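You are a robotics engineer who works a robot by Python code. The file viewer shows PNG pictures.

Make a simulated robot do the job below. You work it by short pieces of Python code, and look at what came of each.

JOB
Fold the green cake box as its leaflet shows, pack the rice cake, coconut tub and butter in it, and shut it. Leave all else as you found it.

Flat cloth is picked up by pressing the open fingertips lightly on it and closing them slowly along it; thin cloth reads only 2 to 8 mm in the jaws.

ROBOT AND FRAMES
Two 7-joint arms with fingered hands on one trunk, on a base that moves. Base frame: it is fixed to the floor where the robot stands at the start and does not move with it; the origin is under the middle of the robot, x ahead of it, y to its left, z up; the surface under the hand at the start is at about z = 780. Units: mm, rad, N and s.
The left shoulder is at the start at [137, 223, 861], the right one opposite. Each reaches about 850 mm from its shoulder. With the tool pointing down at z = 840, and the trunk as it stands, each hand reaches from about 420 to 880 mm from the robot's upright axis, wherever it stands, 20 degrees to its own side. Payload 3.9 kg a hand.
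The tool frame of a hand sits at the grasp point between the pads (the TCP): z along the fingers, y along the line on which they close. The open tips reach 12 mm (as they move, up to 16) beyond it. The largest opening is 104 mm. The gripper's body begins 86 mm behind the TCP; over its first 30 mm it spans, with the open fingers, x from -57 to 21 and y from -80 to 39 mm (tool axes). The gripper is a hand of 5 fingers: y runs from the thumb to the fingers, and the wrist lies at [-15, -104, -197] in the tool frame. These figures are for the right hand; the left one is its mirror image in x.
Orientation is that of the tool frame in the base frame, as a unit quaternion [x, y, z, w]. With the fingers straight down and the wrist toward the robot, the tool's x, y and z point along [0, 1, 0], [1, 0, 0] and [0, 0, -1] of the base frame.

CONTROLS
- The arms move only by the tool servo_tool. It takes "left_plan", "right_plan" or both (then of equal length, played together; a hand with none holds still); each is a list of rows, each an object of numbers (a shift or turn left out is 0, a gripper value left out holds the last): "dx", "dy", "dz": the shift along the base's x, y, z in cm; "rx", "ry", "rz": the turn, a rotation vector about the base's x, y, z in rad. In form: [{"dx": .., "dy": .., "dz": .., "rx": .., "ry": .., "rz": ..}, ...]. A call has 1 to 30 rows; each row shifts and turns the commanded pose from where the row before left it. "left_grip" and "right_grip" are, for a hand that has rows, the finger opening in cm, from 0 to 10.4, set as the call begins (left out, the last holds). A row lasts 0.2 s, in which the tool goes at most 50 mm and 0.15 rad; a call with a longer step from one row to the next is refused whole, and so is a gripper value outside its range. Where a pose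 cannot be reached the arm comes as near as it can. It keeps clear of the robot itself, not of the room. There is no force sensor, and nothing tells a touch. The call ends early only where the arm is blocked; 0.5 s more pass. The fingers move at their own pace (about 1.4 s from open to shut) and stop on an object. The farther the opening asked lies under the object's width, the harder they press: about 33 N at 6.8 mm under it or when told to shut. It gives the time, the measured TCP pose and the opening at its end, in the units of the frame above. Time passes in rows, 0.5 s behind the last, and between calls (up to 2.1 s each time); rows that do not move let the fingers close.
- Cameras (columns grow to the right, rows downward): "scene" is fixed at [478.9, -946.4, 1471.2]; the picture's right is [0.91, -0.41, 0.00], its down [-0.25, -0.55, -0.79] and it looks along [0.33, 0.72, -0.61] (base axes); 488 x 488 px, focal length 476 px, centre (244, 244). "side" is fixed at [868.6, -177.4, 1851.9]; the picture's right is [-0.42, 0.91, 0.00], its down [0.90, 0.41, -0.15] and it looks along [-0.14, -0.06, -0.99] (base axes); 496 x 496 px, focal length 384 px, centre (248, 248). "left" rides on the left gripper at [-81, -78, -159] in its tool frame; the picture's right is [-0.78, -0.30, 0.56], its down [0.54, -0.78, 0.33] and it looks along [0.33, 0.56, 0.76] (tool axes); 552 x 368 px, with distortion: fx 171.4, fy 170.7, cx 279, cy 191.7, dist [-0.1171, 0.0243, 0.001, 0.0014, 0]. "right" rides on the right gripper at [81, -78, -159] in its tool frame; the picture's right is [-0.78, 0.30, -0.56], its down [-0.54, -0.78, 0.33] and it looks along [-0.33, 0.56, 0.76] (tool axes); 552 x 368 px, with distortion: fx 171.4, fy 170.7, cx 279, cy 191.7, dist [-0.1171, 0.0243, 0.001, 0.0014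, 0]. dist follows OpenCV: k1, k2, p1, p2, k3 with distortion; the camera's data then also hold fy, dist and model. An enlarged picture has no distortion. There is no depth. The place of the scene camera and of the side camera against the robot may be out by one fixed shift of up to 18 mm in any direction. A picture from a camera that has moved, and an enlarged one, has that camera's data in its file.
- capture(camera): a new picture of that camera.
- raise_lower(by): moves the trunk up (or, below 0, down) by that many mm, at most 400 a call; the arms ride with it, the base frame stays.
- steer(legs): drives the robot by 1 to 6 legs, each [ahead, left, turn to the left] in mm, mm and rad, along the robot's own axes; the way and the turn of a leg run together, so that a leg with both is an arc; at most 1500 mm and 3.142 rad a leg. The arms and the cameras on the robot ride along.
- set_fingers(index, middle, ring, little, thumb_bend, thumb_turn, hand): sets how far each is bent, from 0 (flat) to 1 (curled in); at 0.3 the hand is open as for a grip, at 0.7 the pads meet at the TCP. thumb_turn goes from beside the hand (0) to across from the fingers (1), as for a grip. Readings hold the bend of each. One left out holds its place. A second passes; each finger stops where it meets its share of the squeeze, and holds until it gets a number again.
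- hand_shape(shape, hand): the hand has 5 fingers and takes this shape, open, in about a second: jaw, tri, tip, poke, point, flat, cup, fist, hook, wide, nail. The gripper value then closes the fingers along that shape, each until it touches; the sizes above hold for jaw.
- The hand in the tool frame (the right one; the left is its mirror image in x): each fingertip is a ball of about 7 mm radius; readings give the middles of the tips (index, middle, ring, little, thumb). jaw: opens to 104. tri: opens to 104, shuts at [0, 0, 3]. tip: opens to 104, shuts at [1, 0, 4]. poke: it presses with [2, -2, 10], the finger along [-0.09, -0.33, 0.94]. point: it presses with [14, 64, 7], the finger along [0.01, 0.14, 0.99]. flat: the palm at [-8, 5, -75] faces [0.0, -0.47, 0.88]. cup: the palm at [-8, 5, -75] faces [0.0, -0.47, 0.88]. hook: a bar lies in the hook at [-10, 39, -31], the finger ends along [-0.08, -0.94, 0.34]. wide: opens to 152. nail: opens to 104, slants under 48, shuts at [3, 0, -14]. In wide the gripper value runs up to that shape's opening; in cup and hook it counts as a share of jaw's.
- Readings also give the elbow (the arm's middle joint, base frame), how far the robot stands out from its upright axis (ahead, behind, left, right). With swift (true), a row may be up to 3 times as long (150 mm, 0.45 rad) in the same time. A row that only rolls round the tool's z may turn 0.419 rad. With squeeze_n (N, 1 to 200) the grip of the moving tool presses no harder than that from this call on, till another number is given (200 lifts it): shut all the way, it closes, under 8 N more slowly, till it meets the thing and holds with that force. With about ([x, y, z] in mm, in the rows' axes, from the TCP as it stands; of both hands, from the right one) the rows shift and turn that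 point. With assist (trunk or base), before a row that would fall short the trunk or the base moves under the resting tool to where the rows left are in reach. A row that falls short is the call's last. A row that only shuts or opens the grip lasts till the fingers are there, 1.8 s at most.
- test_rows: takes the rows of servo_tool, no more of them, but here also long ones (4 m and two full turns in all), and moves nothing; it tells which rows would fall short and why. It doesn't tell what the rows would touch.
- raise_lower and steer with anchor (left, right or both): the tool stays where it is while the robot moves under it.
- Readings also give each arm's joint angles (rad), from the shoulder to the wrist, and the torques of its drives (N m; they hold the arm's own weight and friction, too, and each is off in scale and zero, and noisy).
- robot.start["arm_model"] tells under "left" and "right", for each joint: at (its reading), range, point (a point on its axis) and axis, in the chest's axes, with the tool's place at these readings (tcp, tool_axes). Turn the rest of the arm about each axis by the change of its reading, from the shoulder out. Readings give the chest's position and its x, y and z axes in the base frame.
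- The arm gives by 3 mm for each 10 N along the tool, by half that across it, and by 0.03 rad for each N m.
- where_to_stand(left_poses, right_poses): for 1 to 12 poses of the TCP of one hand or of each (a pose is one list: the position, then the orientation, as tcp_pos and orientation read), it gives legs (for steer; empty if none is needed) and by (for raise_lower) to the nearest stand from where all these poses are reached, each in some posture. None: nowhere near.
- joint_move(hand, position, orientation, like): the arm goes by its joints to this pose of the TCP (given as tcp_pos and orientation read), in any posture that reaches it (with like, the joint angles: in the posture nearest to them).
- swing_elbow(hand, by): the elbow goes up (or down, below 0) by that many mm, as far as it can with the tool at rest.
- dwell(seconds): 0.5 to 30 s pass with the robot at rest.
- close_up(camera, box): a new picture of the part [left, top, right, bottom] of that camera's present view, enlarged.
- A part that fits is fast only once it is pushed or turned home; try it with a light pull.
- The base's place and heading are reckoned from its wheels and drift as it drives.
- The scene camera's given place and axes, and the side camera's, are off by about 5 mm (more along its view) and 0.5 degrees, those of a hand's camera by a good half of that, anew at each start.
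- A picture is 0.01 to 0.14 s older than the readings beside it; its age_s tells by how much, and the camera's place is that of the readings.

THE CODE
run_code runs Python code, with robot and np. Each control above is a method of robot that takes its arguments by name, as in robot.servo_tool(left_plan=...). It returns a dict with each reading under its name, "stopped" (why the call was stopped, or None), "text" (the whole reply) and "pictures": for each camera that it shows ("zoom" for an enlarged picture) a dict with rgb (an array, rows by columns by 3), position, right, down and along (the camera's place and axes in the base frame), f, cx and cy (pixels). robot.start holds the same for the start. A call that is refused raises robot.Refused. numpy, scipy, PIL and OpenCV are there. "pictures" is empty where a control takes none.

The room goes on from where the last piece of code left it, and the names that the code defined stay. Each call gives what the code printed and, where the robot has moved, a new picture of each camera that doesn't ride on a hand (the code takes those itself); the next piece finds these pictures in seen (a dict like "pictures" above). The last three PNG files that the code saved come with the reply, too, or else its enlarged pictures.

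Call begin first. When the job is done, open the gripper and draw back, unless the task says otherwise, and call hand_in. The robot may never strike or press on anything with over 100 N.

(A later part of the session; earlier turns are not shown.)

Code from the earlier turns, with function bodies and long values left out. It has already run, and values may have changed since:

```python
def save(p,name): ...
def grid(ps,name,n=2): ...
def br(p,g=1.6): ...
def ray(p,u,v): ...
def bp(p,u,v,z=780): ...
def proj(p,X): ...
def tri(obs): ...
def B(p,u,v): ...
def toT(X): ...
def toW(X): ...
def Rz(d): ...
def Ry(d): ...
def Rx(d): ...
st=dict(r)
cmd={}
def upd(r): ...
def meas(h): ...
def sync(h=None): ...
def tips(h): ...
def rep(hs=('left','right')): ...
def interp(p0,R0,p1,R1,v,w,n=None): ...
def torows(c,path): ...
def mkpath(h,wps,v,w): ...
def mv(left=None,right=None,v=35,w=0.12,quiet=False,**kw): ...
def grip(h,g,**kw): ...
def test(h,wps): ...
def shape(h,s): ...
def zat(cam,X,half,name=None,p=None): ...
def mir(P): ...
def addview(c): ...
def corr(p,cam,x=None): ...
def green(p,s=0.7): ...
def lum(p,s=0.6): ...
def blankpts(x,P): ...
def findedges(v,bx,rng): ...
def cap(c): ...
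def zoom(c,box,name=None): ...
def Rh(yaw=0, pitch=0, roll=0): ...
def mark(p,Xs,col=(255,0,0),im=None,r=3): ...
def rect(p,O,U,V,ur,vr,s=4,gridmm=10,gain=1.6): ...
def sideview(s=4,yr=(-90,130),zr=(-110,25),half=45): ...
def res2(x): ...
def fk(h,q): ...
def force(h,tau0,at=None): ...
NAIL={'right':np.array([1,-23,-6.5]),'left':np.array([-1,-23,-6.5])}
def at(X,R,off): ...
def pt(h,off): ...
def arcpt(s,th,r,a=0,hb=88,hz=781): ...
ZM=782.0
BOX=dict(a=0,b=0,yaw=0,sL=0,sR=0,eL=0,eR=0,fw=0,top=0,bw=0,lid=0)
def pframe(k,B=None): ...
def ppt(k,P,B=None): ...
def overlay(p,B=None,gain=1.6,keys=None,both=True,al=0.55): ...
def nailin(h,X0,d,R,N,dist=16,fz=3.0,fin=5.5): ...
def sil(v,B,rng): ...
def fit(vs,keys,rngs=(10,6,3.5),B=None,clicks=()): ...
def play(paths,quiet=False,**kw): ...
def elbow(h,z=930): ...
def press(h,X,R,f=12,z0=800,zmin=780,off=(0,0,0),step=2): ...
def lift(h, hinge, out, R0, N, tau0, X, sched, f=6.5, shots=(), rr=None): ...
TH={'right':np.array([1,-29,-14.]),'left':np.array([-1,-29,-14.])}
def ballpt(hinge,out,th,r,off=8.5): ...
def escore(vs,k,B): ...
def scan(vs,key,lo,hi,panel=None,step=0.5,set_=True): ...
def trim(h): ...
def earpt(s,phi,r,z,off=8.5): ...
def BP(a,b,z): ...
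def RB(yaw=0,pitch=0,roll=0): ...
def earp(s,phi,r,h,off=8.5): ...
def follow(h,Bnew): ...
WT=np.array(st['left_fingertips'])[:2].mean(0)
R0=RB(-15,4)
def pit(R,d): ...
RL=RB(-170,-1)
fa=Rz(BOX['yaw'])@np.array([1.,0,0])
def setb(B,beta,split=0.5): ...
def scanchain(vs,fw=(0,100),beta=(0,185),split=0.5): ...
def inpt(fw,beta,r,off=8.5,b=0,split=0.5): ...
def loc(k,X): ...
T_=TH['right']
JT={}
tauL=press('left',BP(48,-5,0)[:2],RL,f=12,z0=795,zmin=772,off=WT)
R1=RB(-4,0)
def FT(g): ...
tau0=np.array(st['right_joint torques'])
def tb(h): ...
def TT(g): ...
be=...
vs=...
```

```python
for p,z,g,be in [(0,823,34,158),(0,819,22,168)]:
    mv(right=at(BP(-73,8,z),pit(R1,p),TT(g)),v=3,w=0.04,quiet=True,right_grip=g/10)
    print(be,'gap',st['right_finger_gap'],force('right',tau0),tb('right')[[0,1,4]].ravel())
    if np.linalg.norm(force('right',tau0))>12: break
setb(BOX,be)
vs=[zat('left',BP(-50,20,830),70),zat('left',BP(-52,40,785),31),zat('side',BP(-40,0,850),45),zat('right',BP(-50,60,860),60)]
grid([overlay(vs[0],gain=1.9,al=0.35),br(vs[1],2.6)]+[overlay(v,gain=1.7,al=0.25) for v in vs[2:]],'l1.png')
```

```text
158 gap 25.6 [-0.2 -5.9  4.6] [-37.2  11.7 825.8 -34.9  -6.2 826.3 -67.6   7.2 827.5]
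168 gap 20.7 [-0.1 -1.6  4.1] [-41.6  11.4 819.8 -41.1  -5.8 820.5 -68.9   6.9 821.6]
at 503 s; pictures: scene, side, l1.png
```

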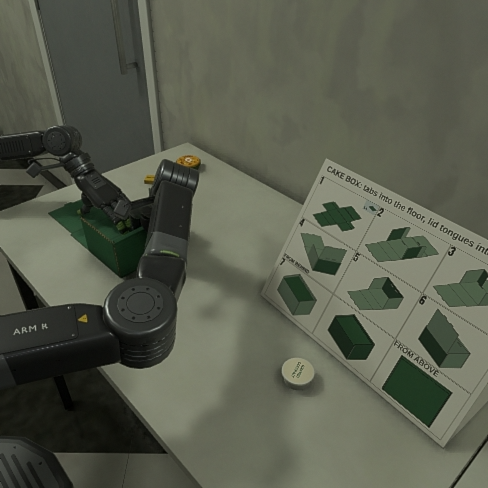

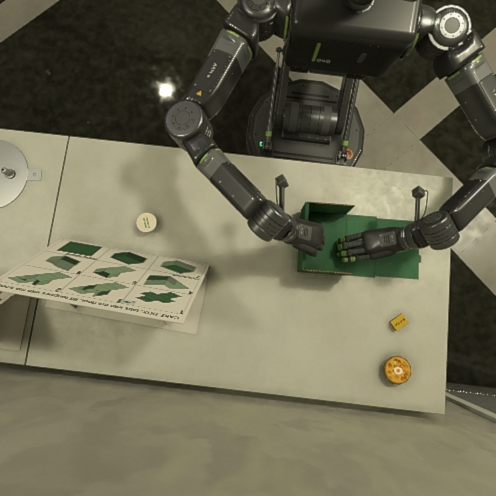

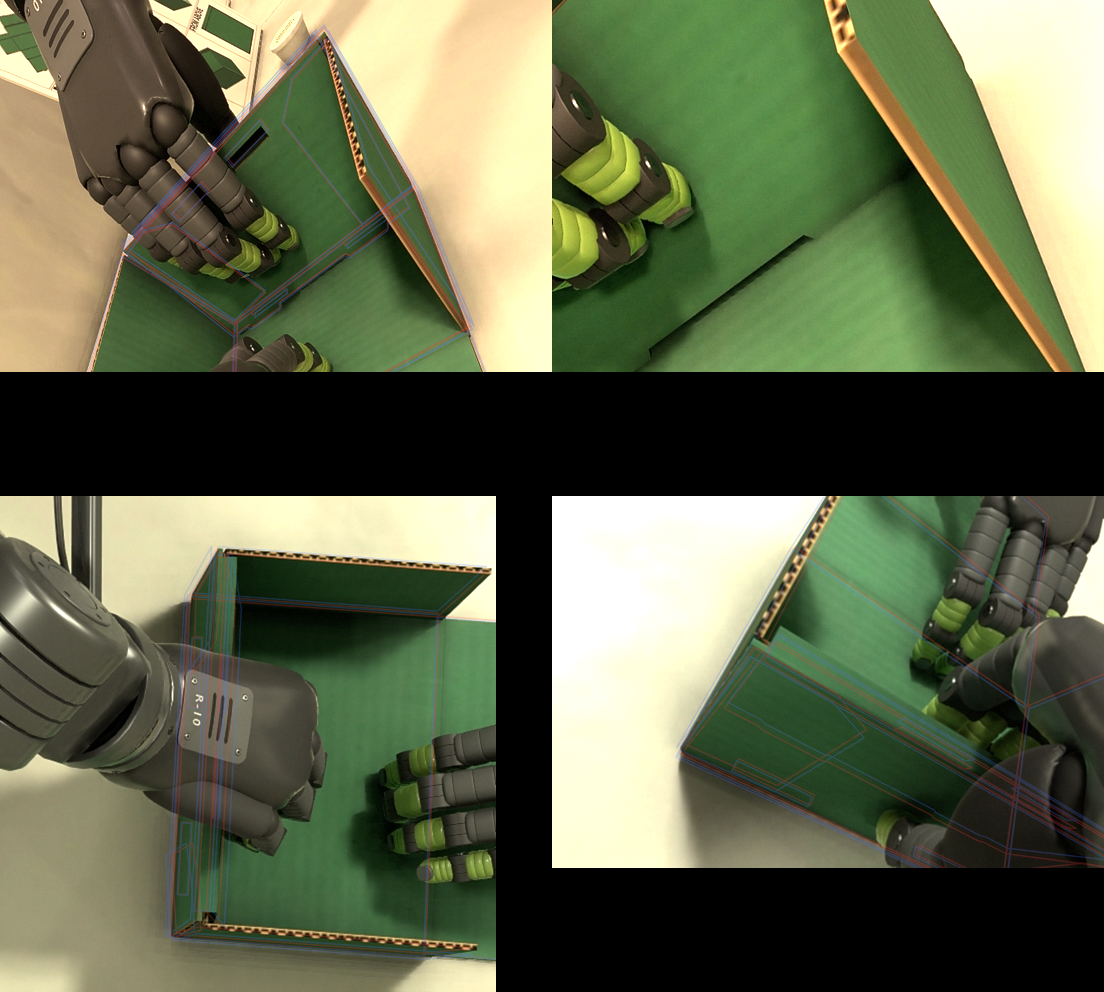

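```python
mv(left=(cmd['left'][0]+[0,0,6],None),v=4,quiet=True); print(force('left',tauL))
vs=[zat('side',BP(40,0,790),110)]; fit(vs,['a','b','yaw'],rngs=(5,3))
print(tb('right'))
grip('right',12); print(st['right_finger_gap'],force('right',tau0),tb('right')[[0,1,4]].ravel())
ims=[br(zat('left',BP(-54,40,785),31),2.6)]
grip('right',0,squeeze_n=30); upd(robot.dwell(seconds=0.6)); print(st['right_finger_gap'],force('right',tau0),tb('right')[[0,1,4]].ravel())
setb(BOX,180)
ims+=[br(zat('left',BP(-54,40,785),31),2.6),overlay(zat('side',BP(-40,0,850),45),gain=1.7,al=0.25),overlay(zat('left',BP(-50,20,830),70),gain=1.9,al=0.3)]
grid(ims,'l1.png')
```

```text
[1.1 1.1 9.5]
{'a': -87.4, 'b': 28.1, 'yaw': 92.9} n {'sL': 52, 'fw': 17, 'in': 7, 'bw': 32, 'lid': 53, 'sR': 26} med 0.27
[[-39.9  12.6 817.5]
 [-38.   -3.6 817.1]
 [-39.8 -20.8 821.1]
 [-43.8 -36.3 832.9]
 [-74.3   9.  818.4]]
12.2 [-1.9 -2.2 -1.5] [-49.9  10.9 818.4 -48.5  -5.1 816.9 -67.9   8.3 819.3]
8.8 [-2.  -1.5 -1.7] [-51.2  12.  816.7 -49.8  -3.8 817.5 -68.5   7.  818.6]
at 506 s; pictures: scene, side, l1.png
```

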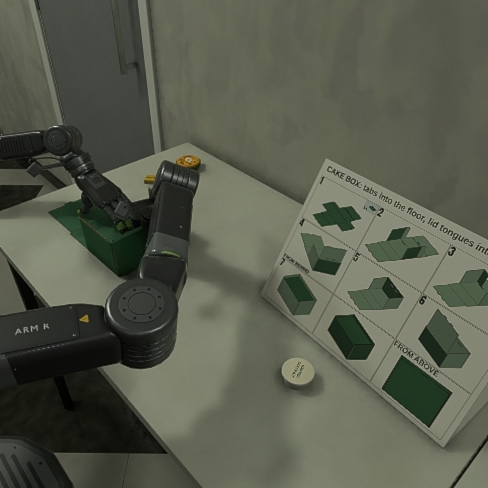

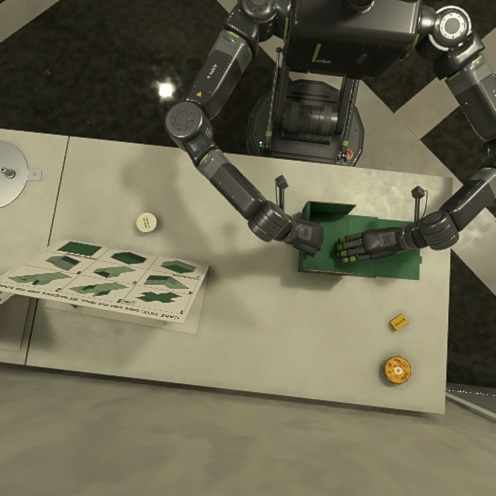

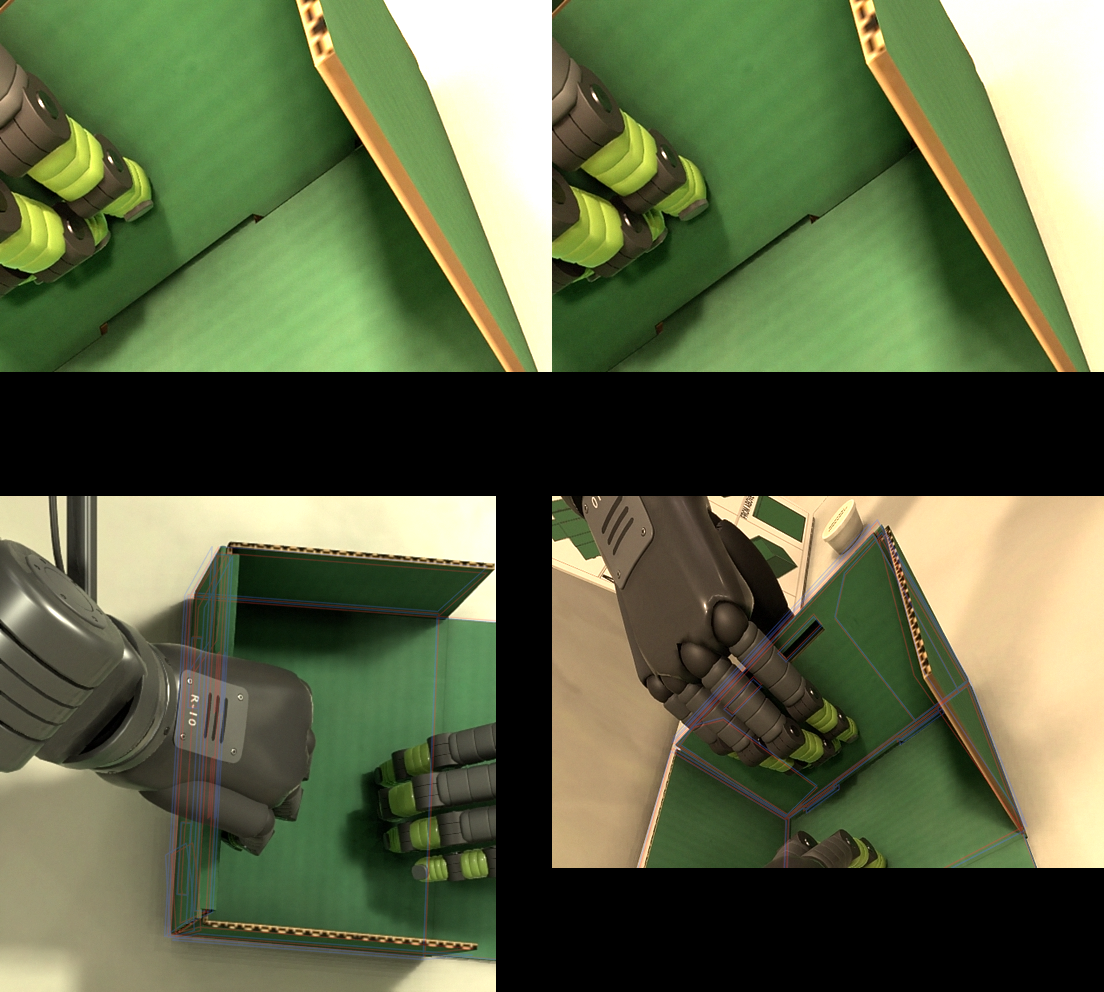

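```python
grip('right',22,squeeze_n=200); upd(robot.dwell(seconds=0.6)); print(st['right_finger_gap'],force('right',tau0),tb('right')[[0,1,4]].ravel())
ims=[br(zat('left',BP(-54,40,785),31),2.6)]
mv(right=(cmd['right'][0]-fa*2,None),right_grip=4.5); upd(robot.dwell(seconds=1.0)); print(st['right_finger_gap'],force('right',tau0),tb('right')[[0,1,4]].ravel())
ims+=[br(zat('left',BP(-54,40,785),31),2.6),overlay(zat('side',BP(-40,0,850),45),gain=1.7,al=0.25),overlay(zat('left',BP(-50,20,830),70),gain=1.9,al=0.3)]
grid(ims,'l1.png')
```

```text
22.4 [-0.8  1.4 -0.6] [-39.   11.1 819.8 -39.5  -5.2 818.6 -75.4   8.8 819.3]
right p [-90.9 -31.3 821.6] err [ 0.8  0.2 -0.4] rot_err_deg [0.2 0.3 0.1] gap 42.1 elbow [-288.5 -352.1  975.3] q [1.71, 0.46, -1.35, 1.34, 1.87, -1.23, -0.74]
43.8 [-0.9  1.5 -0.7] [-30.2  10.1 817.8 -30.2  -6.5 817.6 -89.3   9.4 817.9]
at 511 s; pictures: scene, side, l1.png
```

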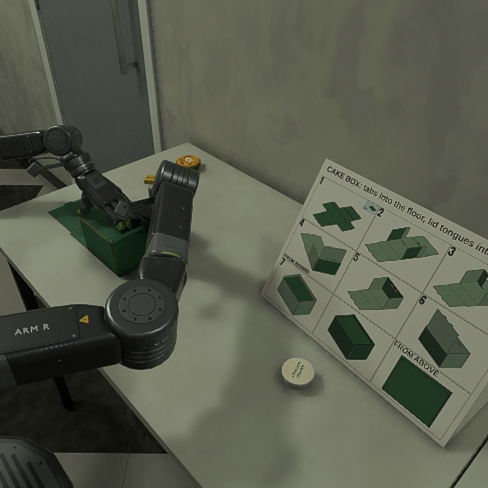

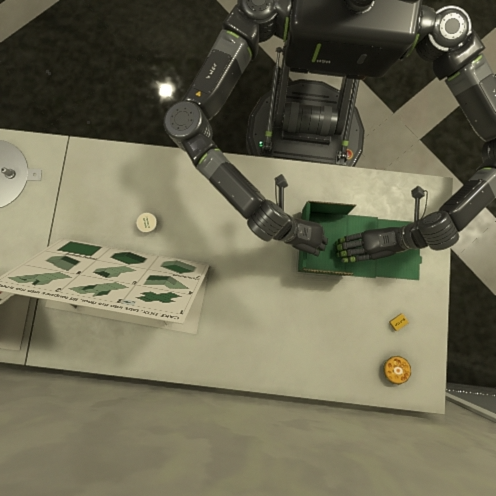

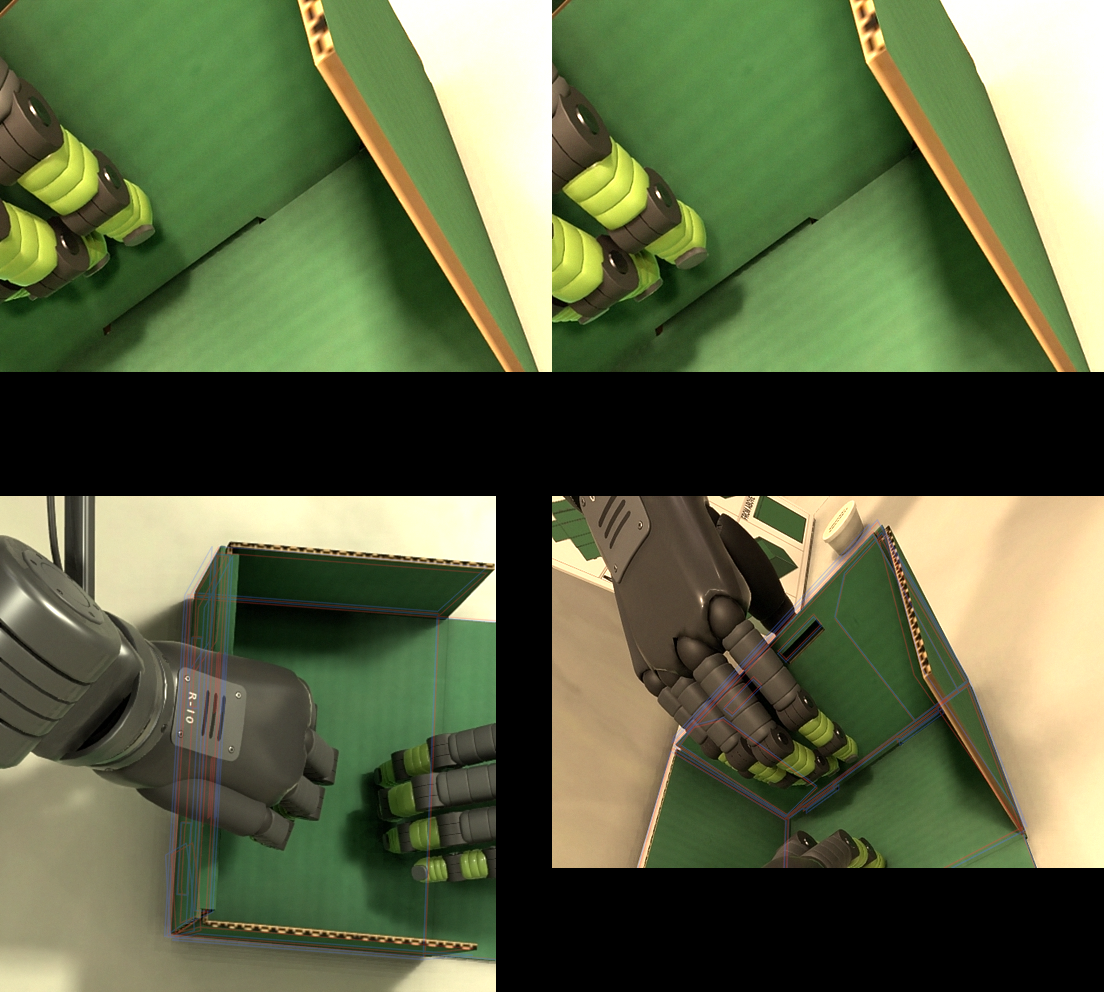

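```python
mv(right=(cmd['right'][0]+[0,0,95],None),left=(cmd['left'][0]+[0,0,20],None),v=10); sync()
mv(right=((-110,-150,950),Rh(50,5)),left=((-110,230,900),Rh(-65,5)))
shape('left','nail'); grip('left',44); upd(robot.set_fingers(index=1.0,hand='left')); grip('right',60); upd(robot.dwell(seconds=1.0)); print(st['left_fingertips'],st['right_fingertips'])
vs=[zat('side',BP(60,0,790),100),cap('left'),cap('right')]; fit(vs,['a','b','yaw'],rngs=(5,3))
vz=[zat('side',BP(0,0,840),48),zat('scene',BP(-20,0,830),48),zat('left',BP(-30,0,830),45),zat('right',BP(-30,0,830),60)]
scan(vz[:1],'sL',75,100); scan(vz[:1],'sR',75,100)
grid([overlay(v,gain=1.6,al=0.3) for v in vz],'l1.png')
```

```text
left p [-105.8  150.4  791.3] err [ 0.1 -0.5  0.4] rot_err_deg [-0.3  0.3  0. ] gap 151.6 elbow [-347.6  440.5  940.2] q [1.55, 0.77, -1.21, 1.56, 1.75, -1.23, -0.64]
right p [-91.1 -30.2 916.1] err [ 0.6  1.3 -0.9] rot_err_deg [0.2 0.3 0.1] gap 43.8 elbow [-287.  -339.3 1026.4] q [1.87, 0.43, -1.29, 1.27, 1.94, -1.38, -0.68]
left p [-108.6  230.   899.7] err [ 1.4  0.  -0.3] rot_err_deg [ 0.1 -0.1  0.1] gap 151.6 elbow [-391.5  489.9  982.6] q [1.67, 0.99, -1.09, 1.62, 1.86, -1.3, -0.52]
right p [-111.4 -149.6  949.5] err [-1.4  0.4 -0.5] rot_err_deg [-0.3 -0.1  0.2] gap 44.1 elbow [-372.2 -463.  1040.3] q [1.97, 0.89, -1.35, 1.75, 1.72, -1.16, 0.02]
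[[-5.7, -4.6, -57.4], [8.9, -2.8, -47.9], [24.8, -7.1, -54.4], [37.3, -8.4, -61.7], [-1.3, -29.9, -15.3]] [[6.3, 37.5, 3.8], [-11.6, 36.1, 4.2], [-28.6, 37.4, -0.6], [-42.7, 40.3, -12.2], [-0.1, -38.6, 3.0]]
{'a': -88.2, 'b': 30.8, 'yaw': 92.2} n {'sL': 61, 'fw': 79, 'bw': 99, 'lid': 166, 'sR': 133, 'eR': 11, 'eL': 2} med 0.36
sL = 89.0 score 21.1 base 1.7 [('side', 89.0, 24.7)]
sR = 88.0 score 28.3 base 2.0 [('side', 88.0, 36.0)]
at 520 s; pictures: scene, side, l1.png
```

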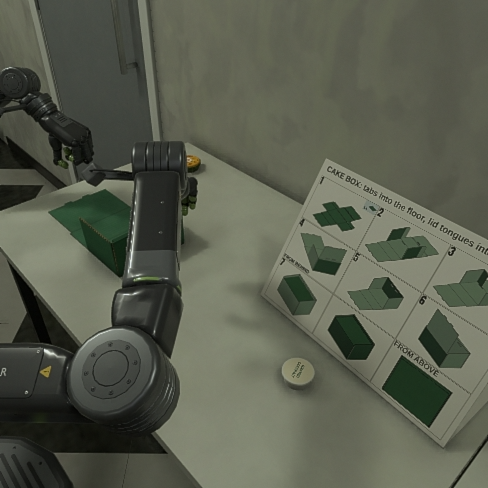

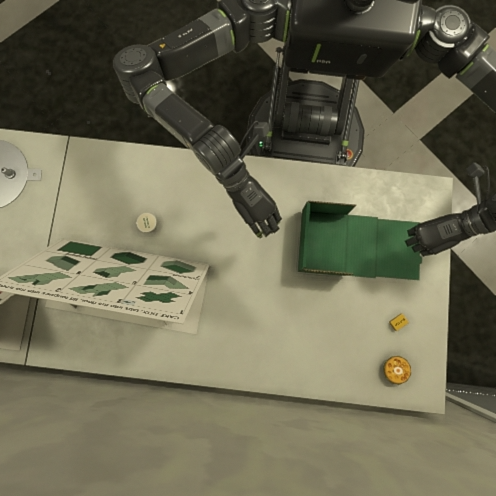

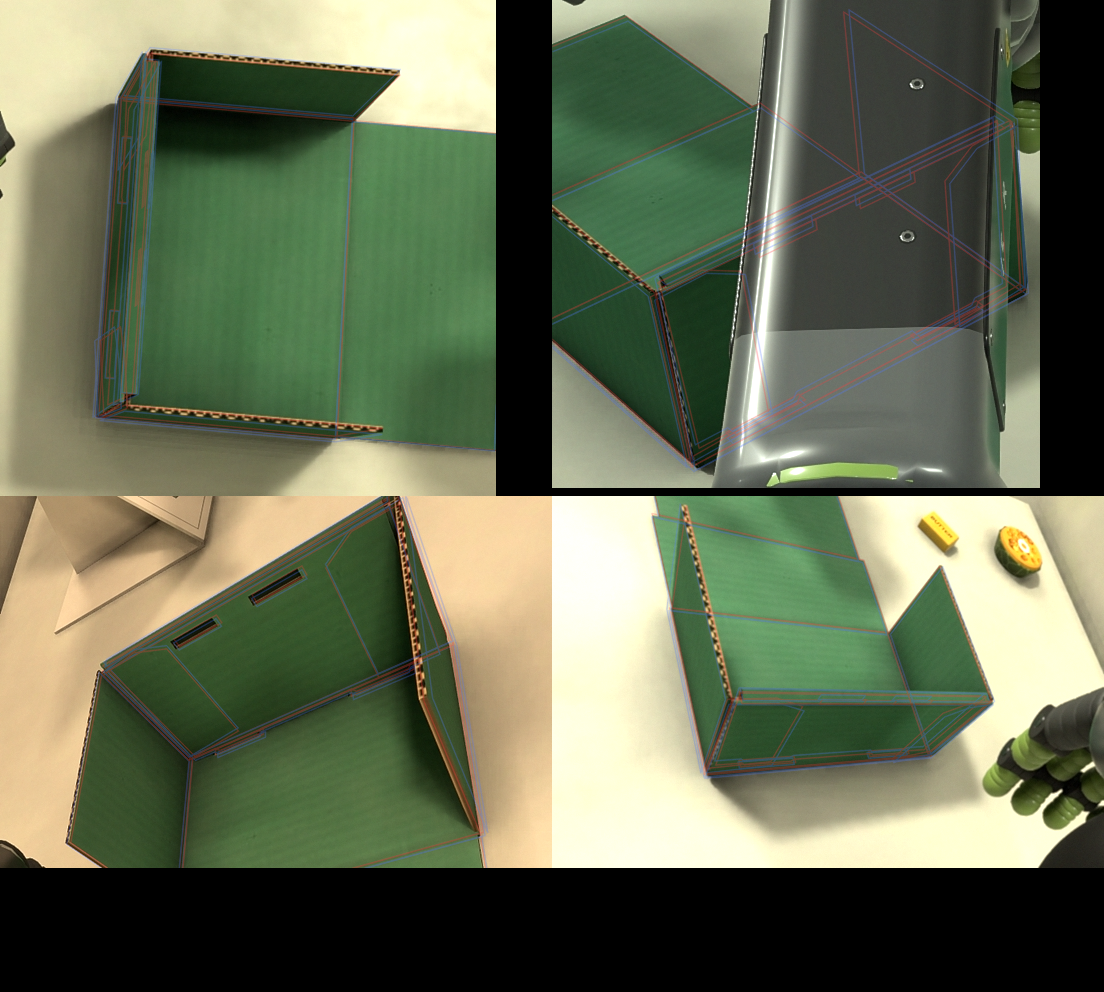

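```python
sync(); fa=Rz(BOX['yaw'])@np.array([1.,0,0]); axb=Rz(BOX['yaw'])@np.array([0,-1.,0])
RR=RB(-67,0); N=NAIL['left']; R0=RB(-168,4)
print(test('left',[at(BP(280,0,850),R0,N),at(BP(280,0,780),R0,N),at(BP(220,0,880),pit(R0,-42),N),at(BP(40,0,950),pit(R0,-15),N)]))
mv(right=(BP(8,3,930),RR),left=at(BP(281,0,850),R0,N))
mv(right=(BP(8,3,815),RR),v=15)
tauR=press('right',BP(8,3,0)[:2],RR,f=20,z0=800,zmin=776)
vs=[zat('side',BP(60,0,790),100),cap('left')]; fit(vs,['a','b','yaw'],rngs=(5,3))
elbow('left',975); sync('left')
tau0,X=nailin('left',BP(279,0,0)[:2],-fa,R0,N,dist=20,fin=5.5)
print(trim('left')); rep()
grid([br(zat('left',pt('left',N),35),1.3),overlay(zat('side',BP(60,0,790),90),gain=1.3)],'l1.png')
```

```text
every row is in reach
left fingertips at the last pose, as now bent (base frame): [[610.0, -16.0, 1005.0], [625.0, -13.0, 994.0], [636.0, 1.0, 999.0], [645.0, 10.0, 1005.0], [607.0, -6.0, 956.0]]
left p [-93.7 289.6 844.8] err [-1.6  0.4 -0.3] rot_err_deg [-0.4  0.1 -0.1] gap 35.0 elbow [-394.3  482.4  961.3] q [1.56, 0.97, -1.07, 1.36, 1.96, -1.41, -0.96]
right p [-91.1  37.7 929.2] err [ 0.3 -1.1 -0.8] rot_err_deg [ 0.1  0.1 -0.2] gap 60.3 elbow [-286.7 -303.1 1083.4] q [2.05, 0.31, -1.51, 1.58, 1.32, -1.28, 0.89]
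right p [-90.4  38.6 814.6] err [ 1.  -0.1 -0.4] rot_err_deg [-0.   0.2 -0.5] gap 60.3 elbow [-277.6 -309.2 1025. ] q [1.91, 0.33, -1.65, 1.66, 1.12, -1.14, 1.03]
press right 782.0 [-91.4  40.2 793.8] [-1.3 -2.1 20.8] tips z [790.1 790.1 794.5 806.1 790.7] elbow z 1014.6
{'a': -87.4, 'b': 31.3, 'yaw': 92.4} n {'sL': 36, 'fw': 35, 'bw': 62, 'lid': 106, 'sR': 76, 'in': 2, 'eR': 1} med 0.38
elbow left [-396.8  487.5  975.9] None
down 778.1000000000001 [-98.9 310.4 780.4] [-0.6  0.5  3.2]
in [-98.4 294.5 778.1] [-96.7 298.  780.7] [-0.3  5.8  4.2]
[1.8 3.5 2.4]
left p [-90.  275.6 775.6] err [1.8 3.5 2.4] rot_err_deg [0.5 0.1 0. ] gap 36.0 elbow [-393.6  485.3  950.6] q [1.54, 0.96, -1.26, 1.37, 1.99, -1.23, -1.03]
right p [-91.1  40.2 793.8] err [ 0.4  1.4 11.8] rot_err_deg [ 0.  -0.3 -0.5] gap 59.9 elbow [-273.2 -308.2 1017.6] q [1.86, 0.32, -1.66, 1.65, 1.06, -1.11, 1.04]
at 543 s; pictures: scene, side, l1.png
```

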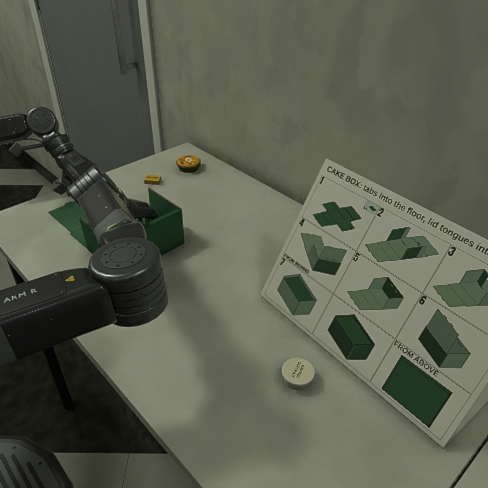

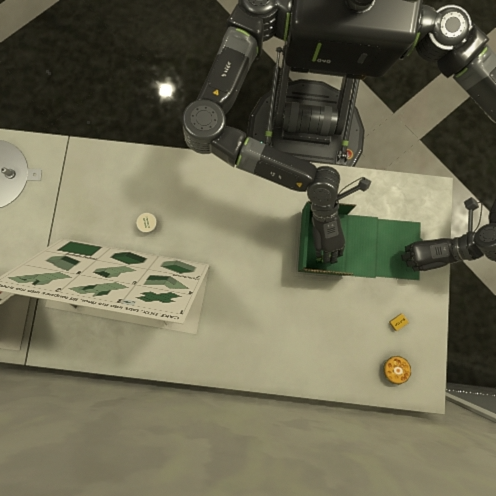

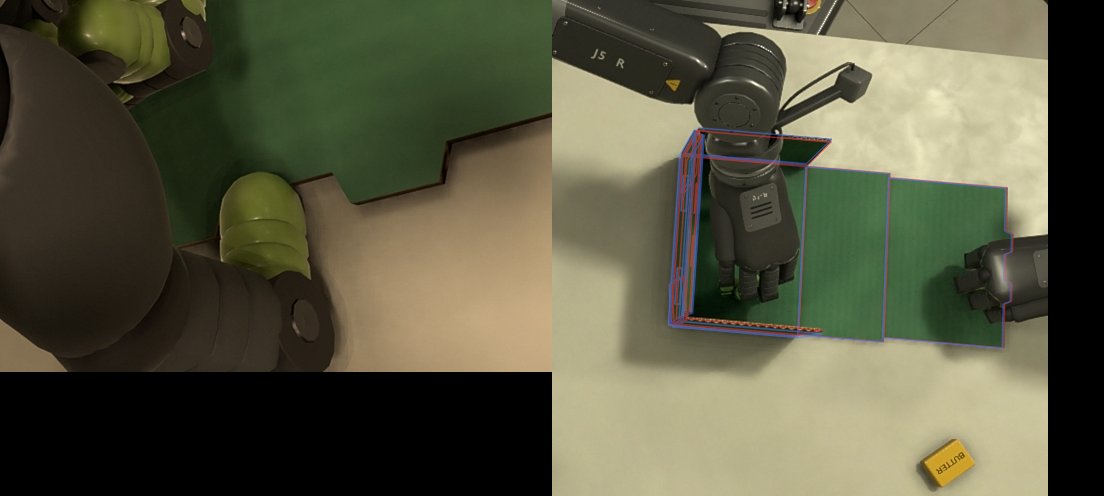

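```python
Hh=BP(149.4,0,779)
th,rr,ims=lift('left',Hh,fa,R0,N,tau0,X,[(1.5,0),(4,2),(6,5),(8,8),(11,12),(14,16),(17,20),(20,24),(23,28),(26,31),(29,34),(32,36),(35,38),(38,40),(41,42),(44,44)],shots=(14,29),f=6.5)
BOX['lid']=th
grid(ims+[br(zat('left',pt('left',N),35),1.3),overlay(zat('right',BP(180,0,810),110),gain=1.3)],'l1.png'); rep(['left'])
```

```text
1.5 114.1 [-98.  295.7 781. ] [-0.1  5.4 -0.4] fr 5.4 ft 0.5 elb 952.3
4 113.7 [-97.  296.2 786.8] [0.2 5.  0.5] fr 5.0 ft -0.2 elb 952.4
6 113.1 [-96.4 296.5 789.5] [ 0.1  5.5 -0.5] fr 5.4 ft 1.1 elb 949.3
8 112.6 [-97.4 296.4 795.1] [ 0.5  6.3 -0.1] fr 6.2 ft 1.0 elb 949.6
11 112.5 [-95.9 295.  799.8] [-0.3  7.8  0.4] fr 7.7 ft 1.1 elb 943.8
14 113.0 [-96.8 294.4 805.3] [-0.2  8.9  1.2] fr 9.0 ft 1.0 elb 939.5
17 114.0 [-96.  293.3 812.5] [-0.2  8.   0.2] fr 7.7 ft 2.1 elb 936.3
20 114.5 [-96.3 291.6 817.9] [-0.1  7.7  0.9] fr 7.6 ft 1.8 elb 933.7
23 114.9 [-96.8 290.1 823.9] [0.4 8.  0.9] fr 7.7 ft 2.3 elb 928.5
26 115.4 [-94.3 288.3 829.9] [-0.4  7.3  0.7] fr 6.9 ft 2.6 elb 927.7
29 115.6 [-96.4 285.8 835.7] [0.1 7.8 1.5] fr 7.5 ft 2.5 elb 921.5
32 116.0 [-96.2 284.6 841.4] [0.1 6.3 1.1] fr 5.9 ft 2.4 elb 923.0
35 115.7 [-96.4 279.3 847.7] [0.8 5.7 1.2] fr 5.4 ft 2.3 elb 913.4
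38 115.3 [-96.2 276.  851.7] [0.2 6.4 1.7] fr 6.0 ft 2.6 elb 911.0
41 115.1 [-95.8 272.2 855.7] [0.3 7.6 3. ] fr 7.7 ft 2.7 elb 897.9
44 115.6 [-95.2 268.2 860.5] [-0.5  7.5  3.2] fr 7.6 ft 3.0 elb 887.8
left p [-88.6 248.6 872.5] err [1.5 4.5 1. ] rot_err_deg [ 0.7 -0.   0.1] gap 34.4 elbow [-408.6  473.   887.8] q [1.19, 0.9, -0.7, 1.2, 2.5, -1.32, -1.22]
at 559 s; pictures: scene, side, l1.png
```

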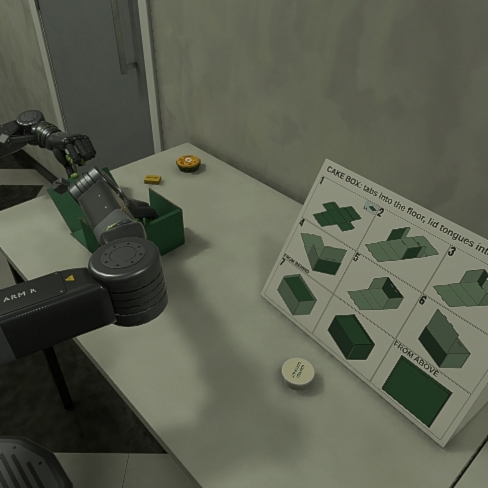

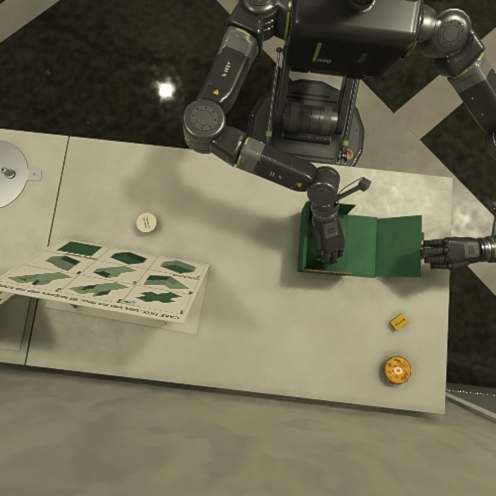

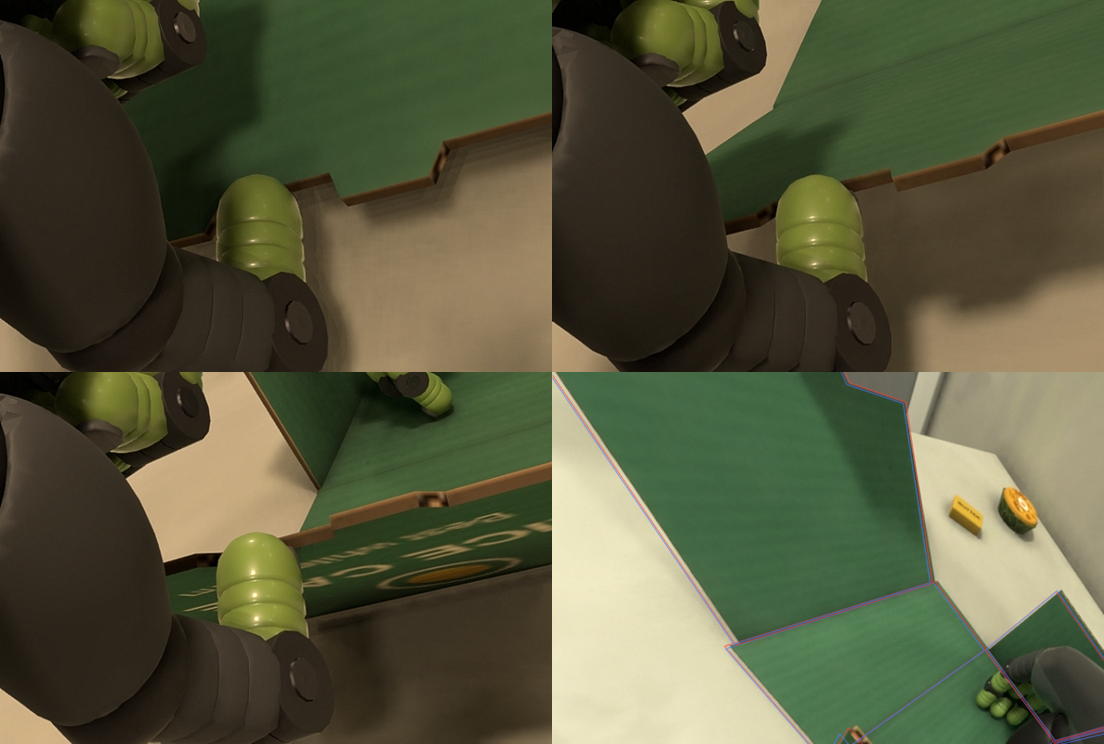

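```python
def lidarc(t,r): return Hh+r*(fa*np.cos(np.radians(t))+np.array([0,0,1.])*np.sin(np.radians(t)))
mv(left=[at(lidarc(t,r),pit(R0,-p),N) for t,r,p in [(38,116,38),(32,116,32),(26,116,26),(21,116,20),(20,135,15)]],v=4,w=0.05)
vs=[zat('side',BP(190,0,800),50),zat('right',BP(200,0,800),80),zat('left',BP(230,30,800),90)]
scan(vs[:2],'lid',0,35)
grid([overlay(v,gain=1.5,al=0.35) for v in vs],'l1.png')
```

```text
left p [-88.9 283.7 826.7] err [ 2.7 -0.7  0.4] rot_err_deg [ 0.3 -0.1 -0. ] gap 35.4 elbow [-402.4  482.8  920.4] q [1.35, 0.95, -0.87, 1.26, 2.1, -1.38, -1.1]
lid = 21.5 score 15.4 base 13.3 [('side', 18.5, 10.4), ('right', 24.5, 6.4)]
at 564 s; pictures: scene, side, l1.png
```

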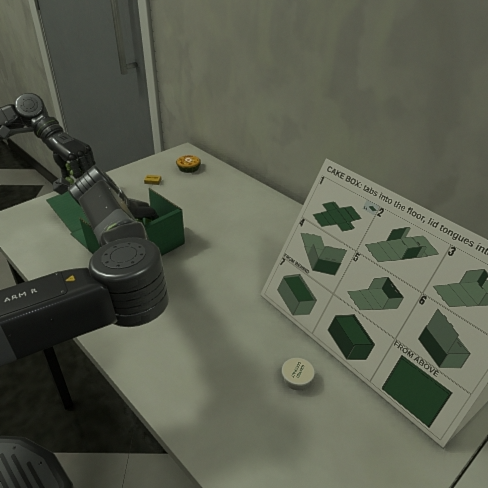

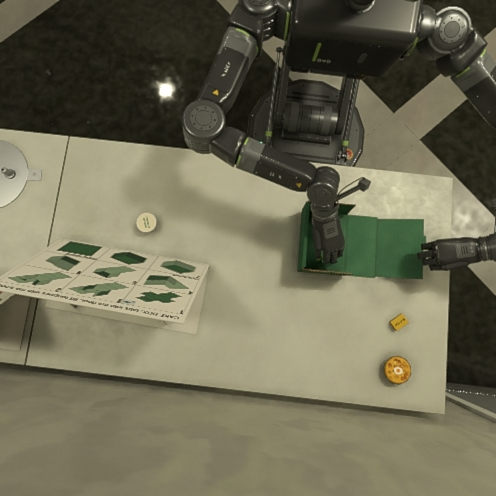

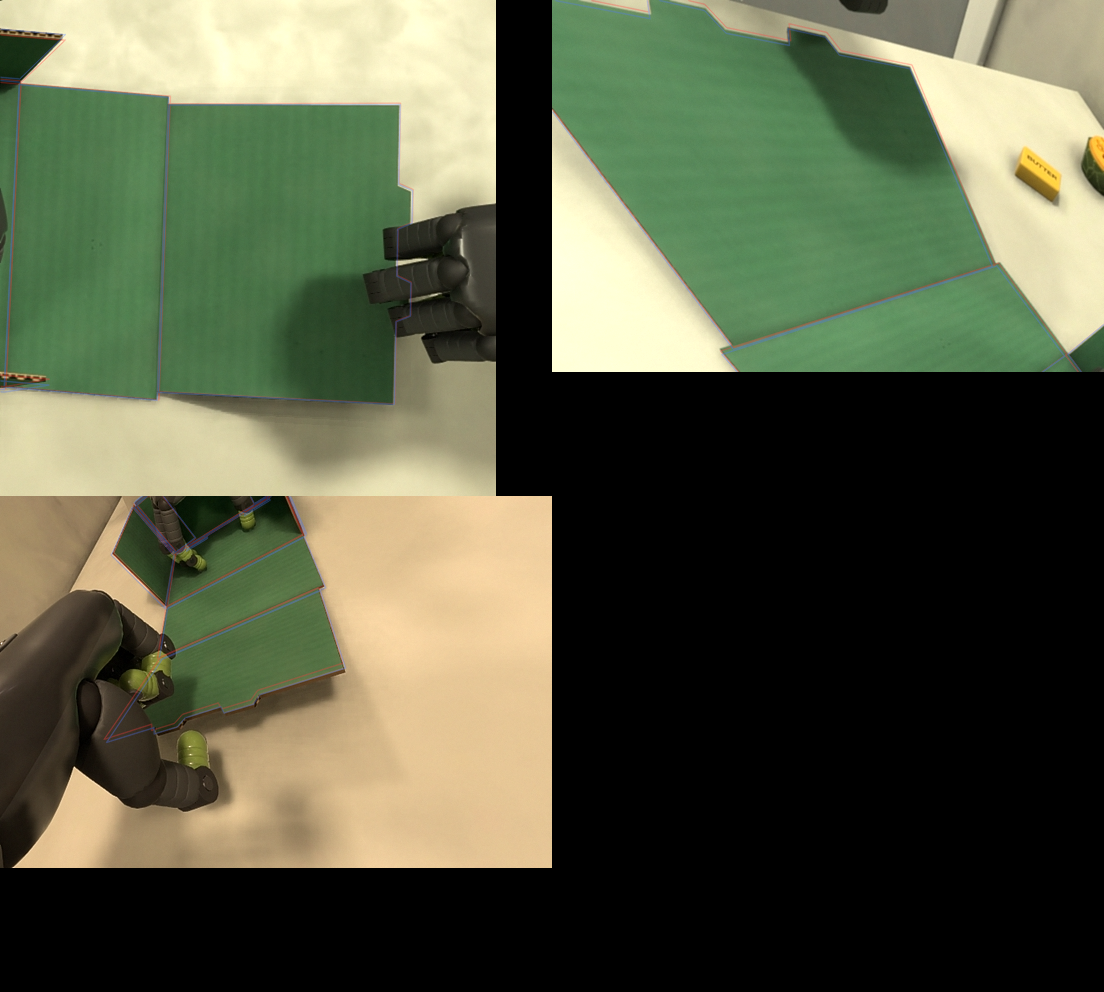

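```python
T_=TH['left']
def lpt(bw,lid,r,off=7.5,b=0): return ppt('lid',[149.4+r,b,-off],{**BOX,'bw':bw,'lid':lid})
sync('left')
mv(left=[at(lpt(0,20,145,off=11),pit(R0,-26),T_),at(lpt(0,20,105,off=11),pit(R0,-26),T_)],v=6,w=0.05); elbow('left',925)
mv(left=[at(lpt(a,l,r),pit(R0,-p),T_) for a,l,r,p in [(2,24,105,26),(7,30,104,26),(15,34,102,26),(25,36,101,25),(33,36,101,24)]],v=7,w=0.05)
print(force('left',tau0,pt('left',T_)))
BOX.update(bw=33,lid=36)
vs=[zat('side',BP(130,0,850),55),zat('right',BP(130,0,850),120),zat('left',BP(130,30,850),120),zat('scene',BP(130,50,850),45)]
fit(vs,['bw','lid'],rngs=(14,8,4)); print(loc('lid',pt('left',T_))-[149.4,0,0])
grid([overlay(v,gain=1.5,al=0.35) for v in vs],'l1.png')
```

```text
left p [-90.8 254.7 810.1] err [-1.3  2.8  0.5] rot_err_deg [ 0.2 -0.1 -0.1] gap 35.4 elbow [-407.2  477.7  896.3] q [1.22, 0.92, -0.81, 1.26, 2.25, -1.3, -1.19]
elbow left [-409.   488.9  924.5] None
left p [-88.9 181.  920.8] err [-2.5  2.1 -0.1] rot_err_deg [ 0. -0. -0.] gap 35.5 elbow [-377.3  475.4  966.1] q [1.62, 0.91, -1.12, 1.4, 2.31, -1.16, -0.91]
[-0.9  2.1 -1. ]
{'bw': 32.2, 'lid': 36.3} n {'sL': 31, 'bw': 72, 'lid': 105, 'sR': 44, 'fw': 32, 'eR': 5} med 0.68
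[102.5   2.4  -7.9]
at 572 s; pictures: scene, side, l1.png
```

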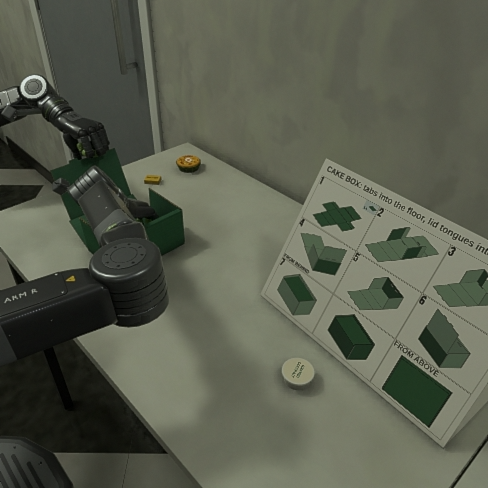

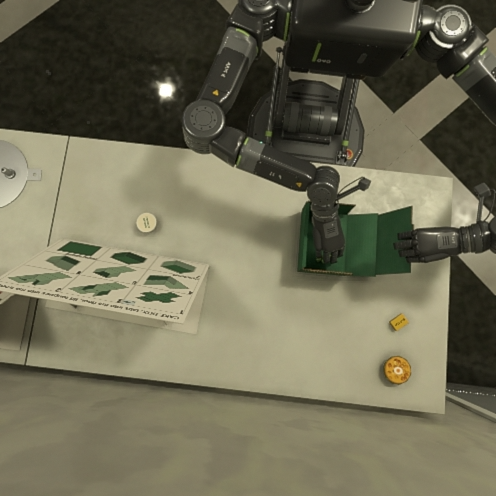

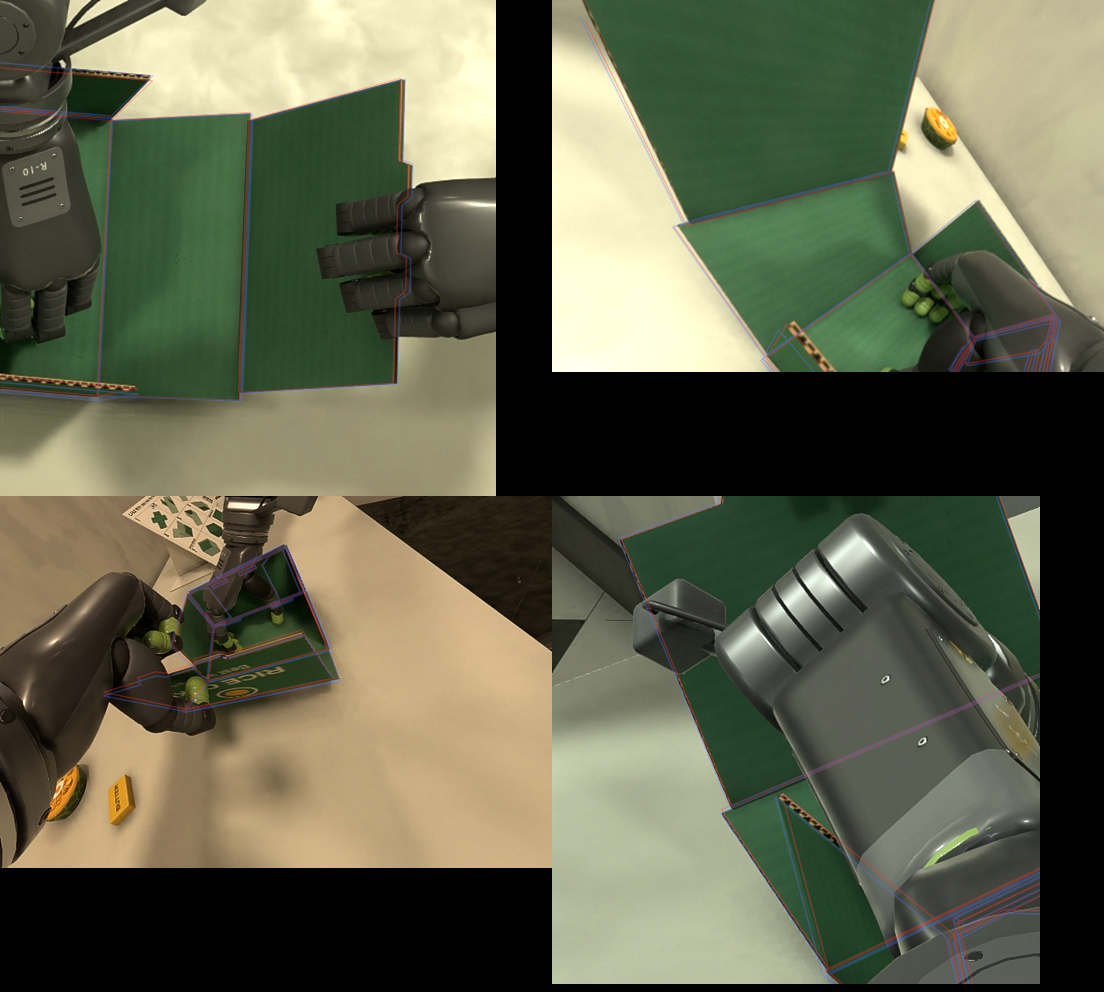

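```python
mv(left=[at(lpt(a,l,r),pit(R0,-p),T_) for a,l,r,p in [(42,36,101,22),(52,36,102,20),(62,36,103,18),(70,36,103,16),(74,36,103,16)]],v=7,w=0.05)
print(force('left',tau0,pt('left',T_)))
mv(left=[at(lpt(a,l,r),pit(R0,-p),T_) for a,l,r,p in [(64,32,106,18),(54,26,110,20),(46,20,116,22),(40,18,135,22)]],v=9,w=0.05)
mv(left=at(BP(255,0,965),pit(R0,-20),T_),v=20)
shape('left','wide'); upd(robot.dwell(seconds=0.8)); print(st['left_fingertips'])
BOX.update(bw=48,lid=20)
vs=[zat('side',BP(130,0,850),55),zat('right',BP(130,0,850),120),zat('left',BP(130,30,850),120)]
scan(vs[:2],'bw',30,70); scan(vs[:2],'lid',5,40); fit(vs,['bw','lid'],rngs=(8,4))
grid([overlay(v,gain=1.5,al=0.35) for v in vs],'l1.png')
```

```text
left p [-81.8  61.2 959.7] err [-0.3  1.4  0. ] rot_err_deg [0.2 0.  0.1] gap 35.4 elbow [-320.4  409.4 1008.6] q [1.82, 0.65, -1.23, 1.43, 2.09, -1.09, -0.58]
[-2.   2.4 -0.7]
left p [-88.7 208.2 947.3] err [-1.1  0.9  0.3] rot_err_deg [ 0.4 -0.   0.2] gap 34.9 elbow [-380.3  472.7  983.3] q [1.67, 0.92, -1.09, 1.35, 2.29, -1.26, -0.88]
left p [-89.7 256.7 964.7] err [-0.1  1.8  1. ] rot_err_deg [0.1 0.2 0.1] gap 34.9 elbow [-383.7  481.6  996.6] q [1.74, 0.96, -1.1, 1.25, 2.31, -1.4, -0.93]
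[[-5.7, 82.5, -13.8], [10.3, 82.8, -13.5], [28.1, 84.0, -17.5], [45.8, 77.4, -38.3], [0.7, -83.0, -15.2]]
bw = 37.5 score 7.6 base 6.8 [('side', 37.5, 5.9), ('right', 65.5, 4.4)]
lid = 37.5 score 12.9 base 10.6 [('side', 18.5, 11.0), ('right', 39.5, 6.1)]
{'bw': 40.3, 'lid': 22.8} n {'sL': 26, 'bw': 68, 'lid': 93, 'sR': 63, 'eL': 1, 'fw': 28, 'in': 2, 'eR': 5} med 0.63
at 583 s; pictures: scene, side, l1.png
```

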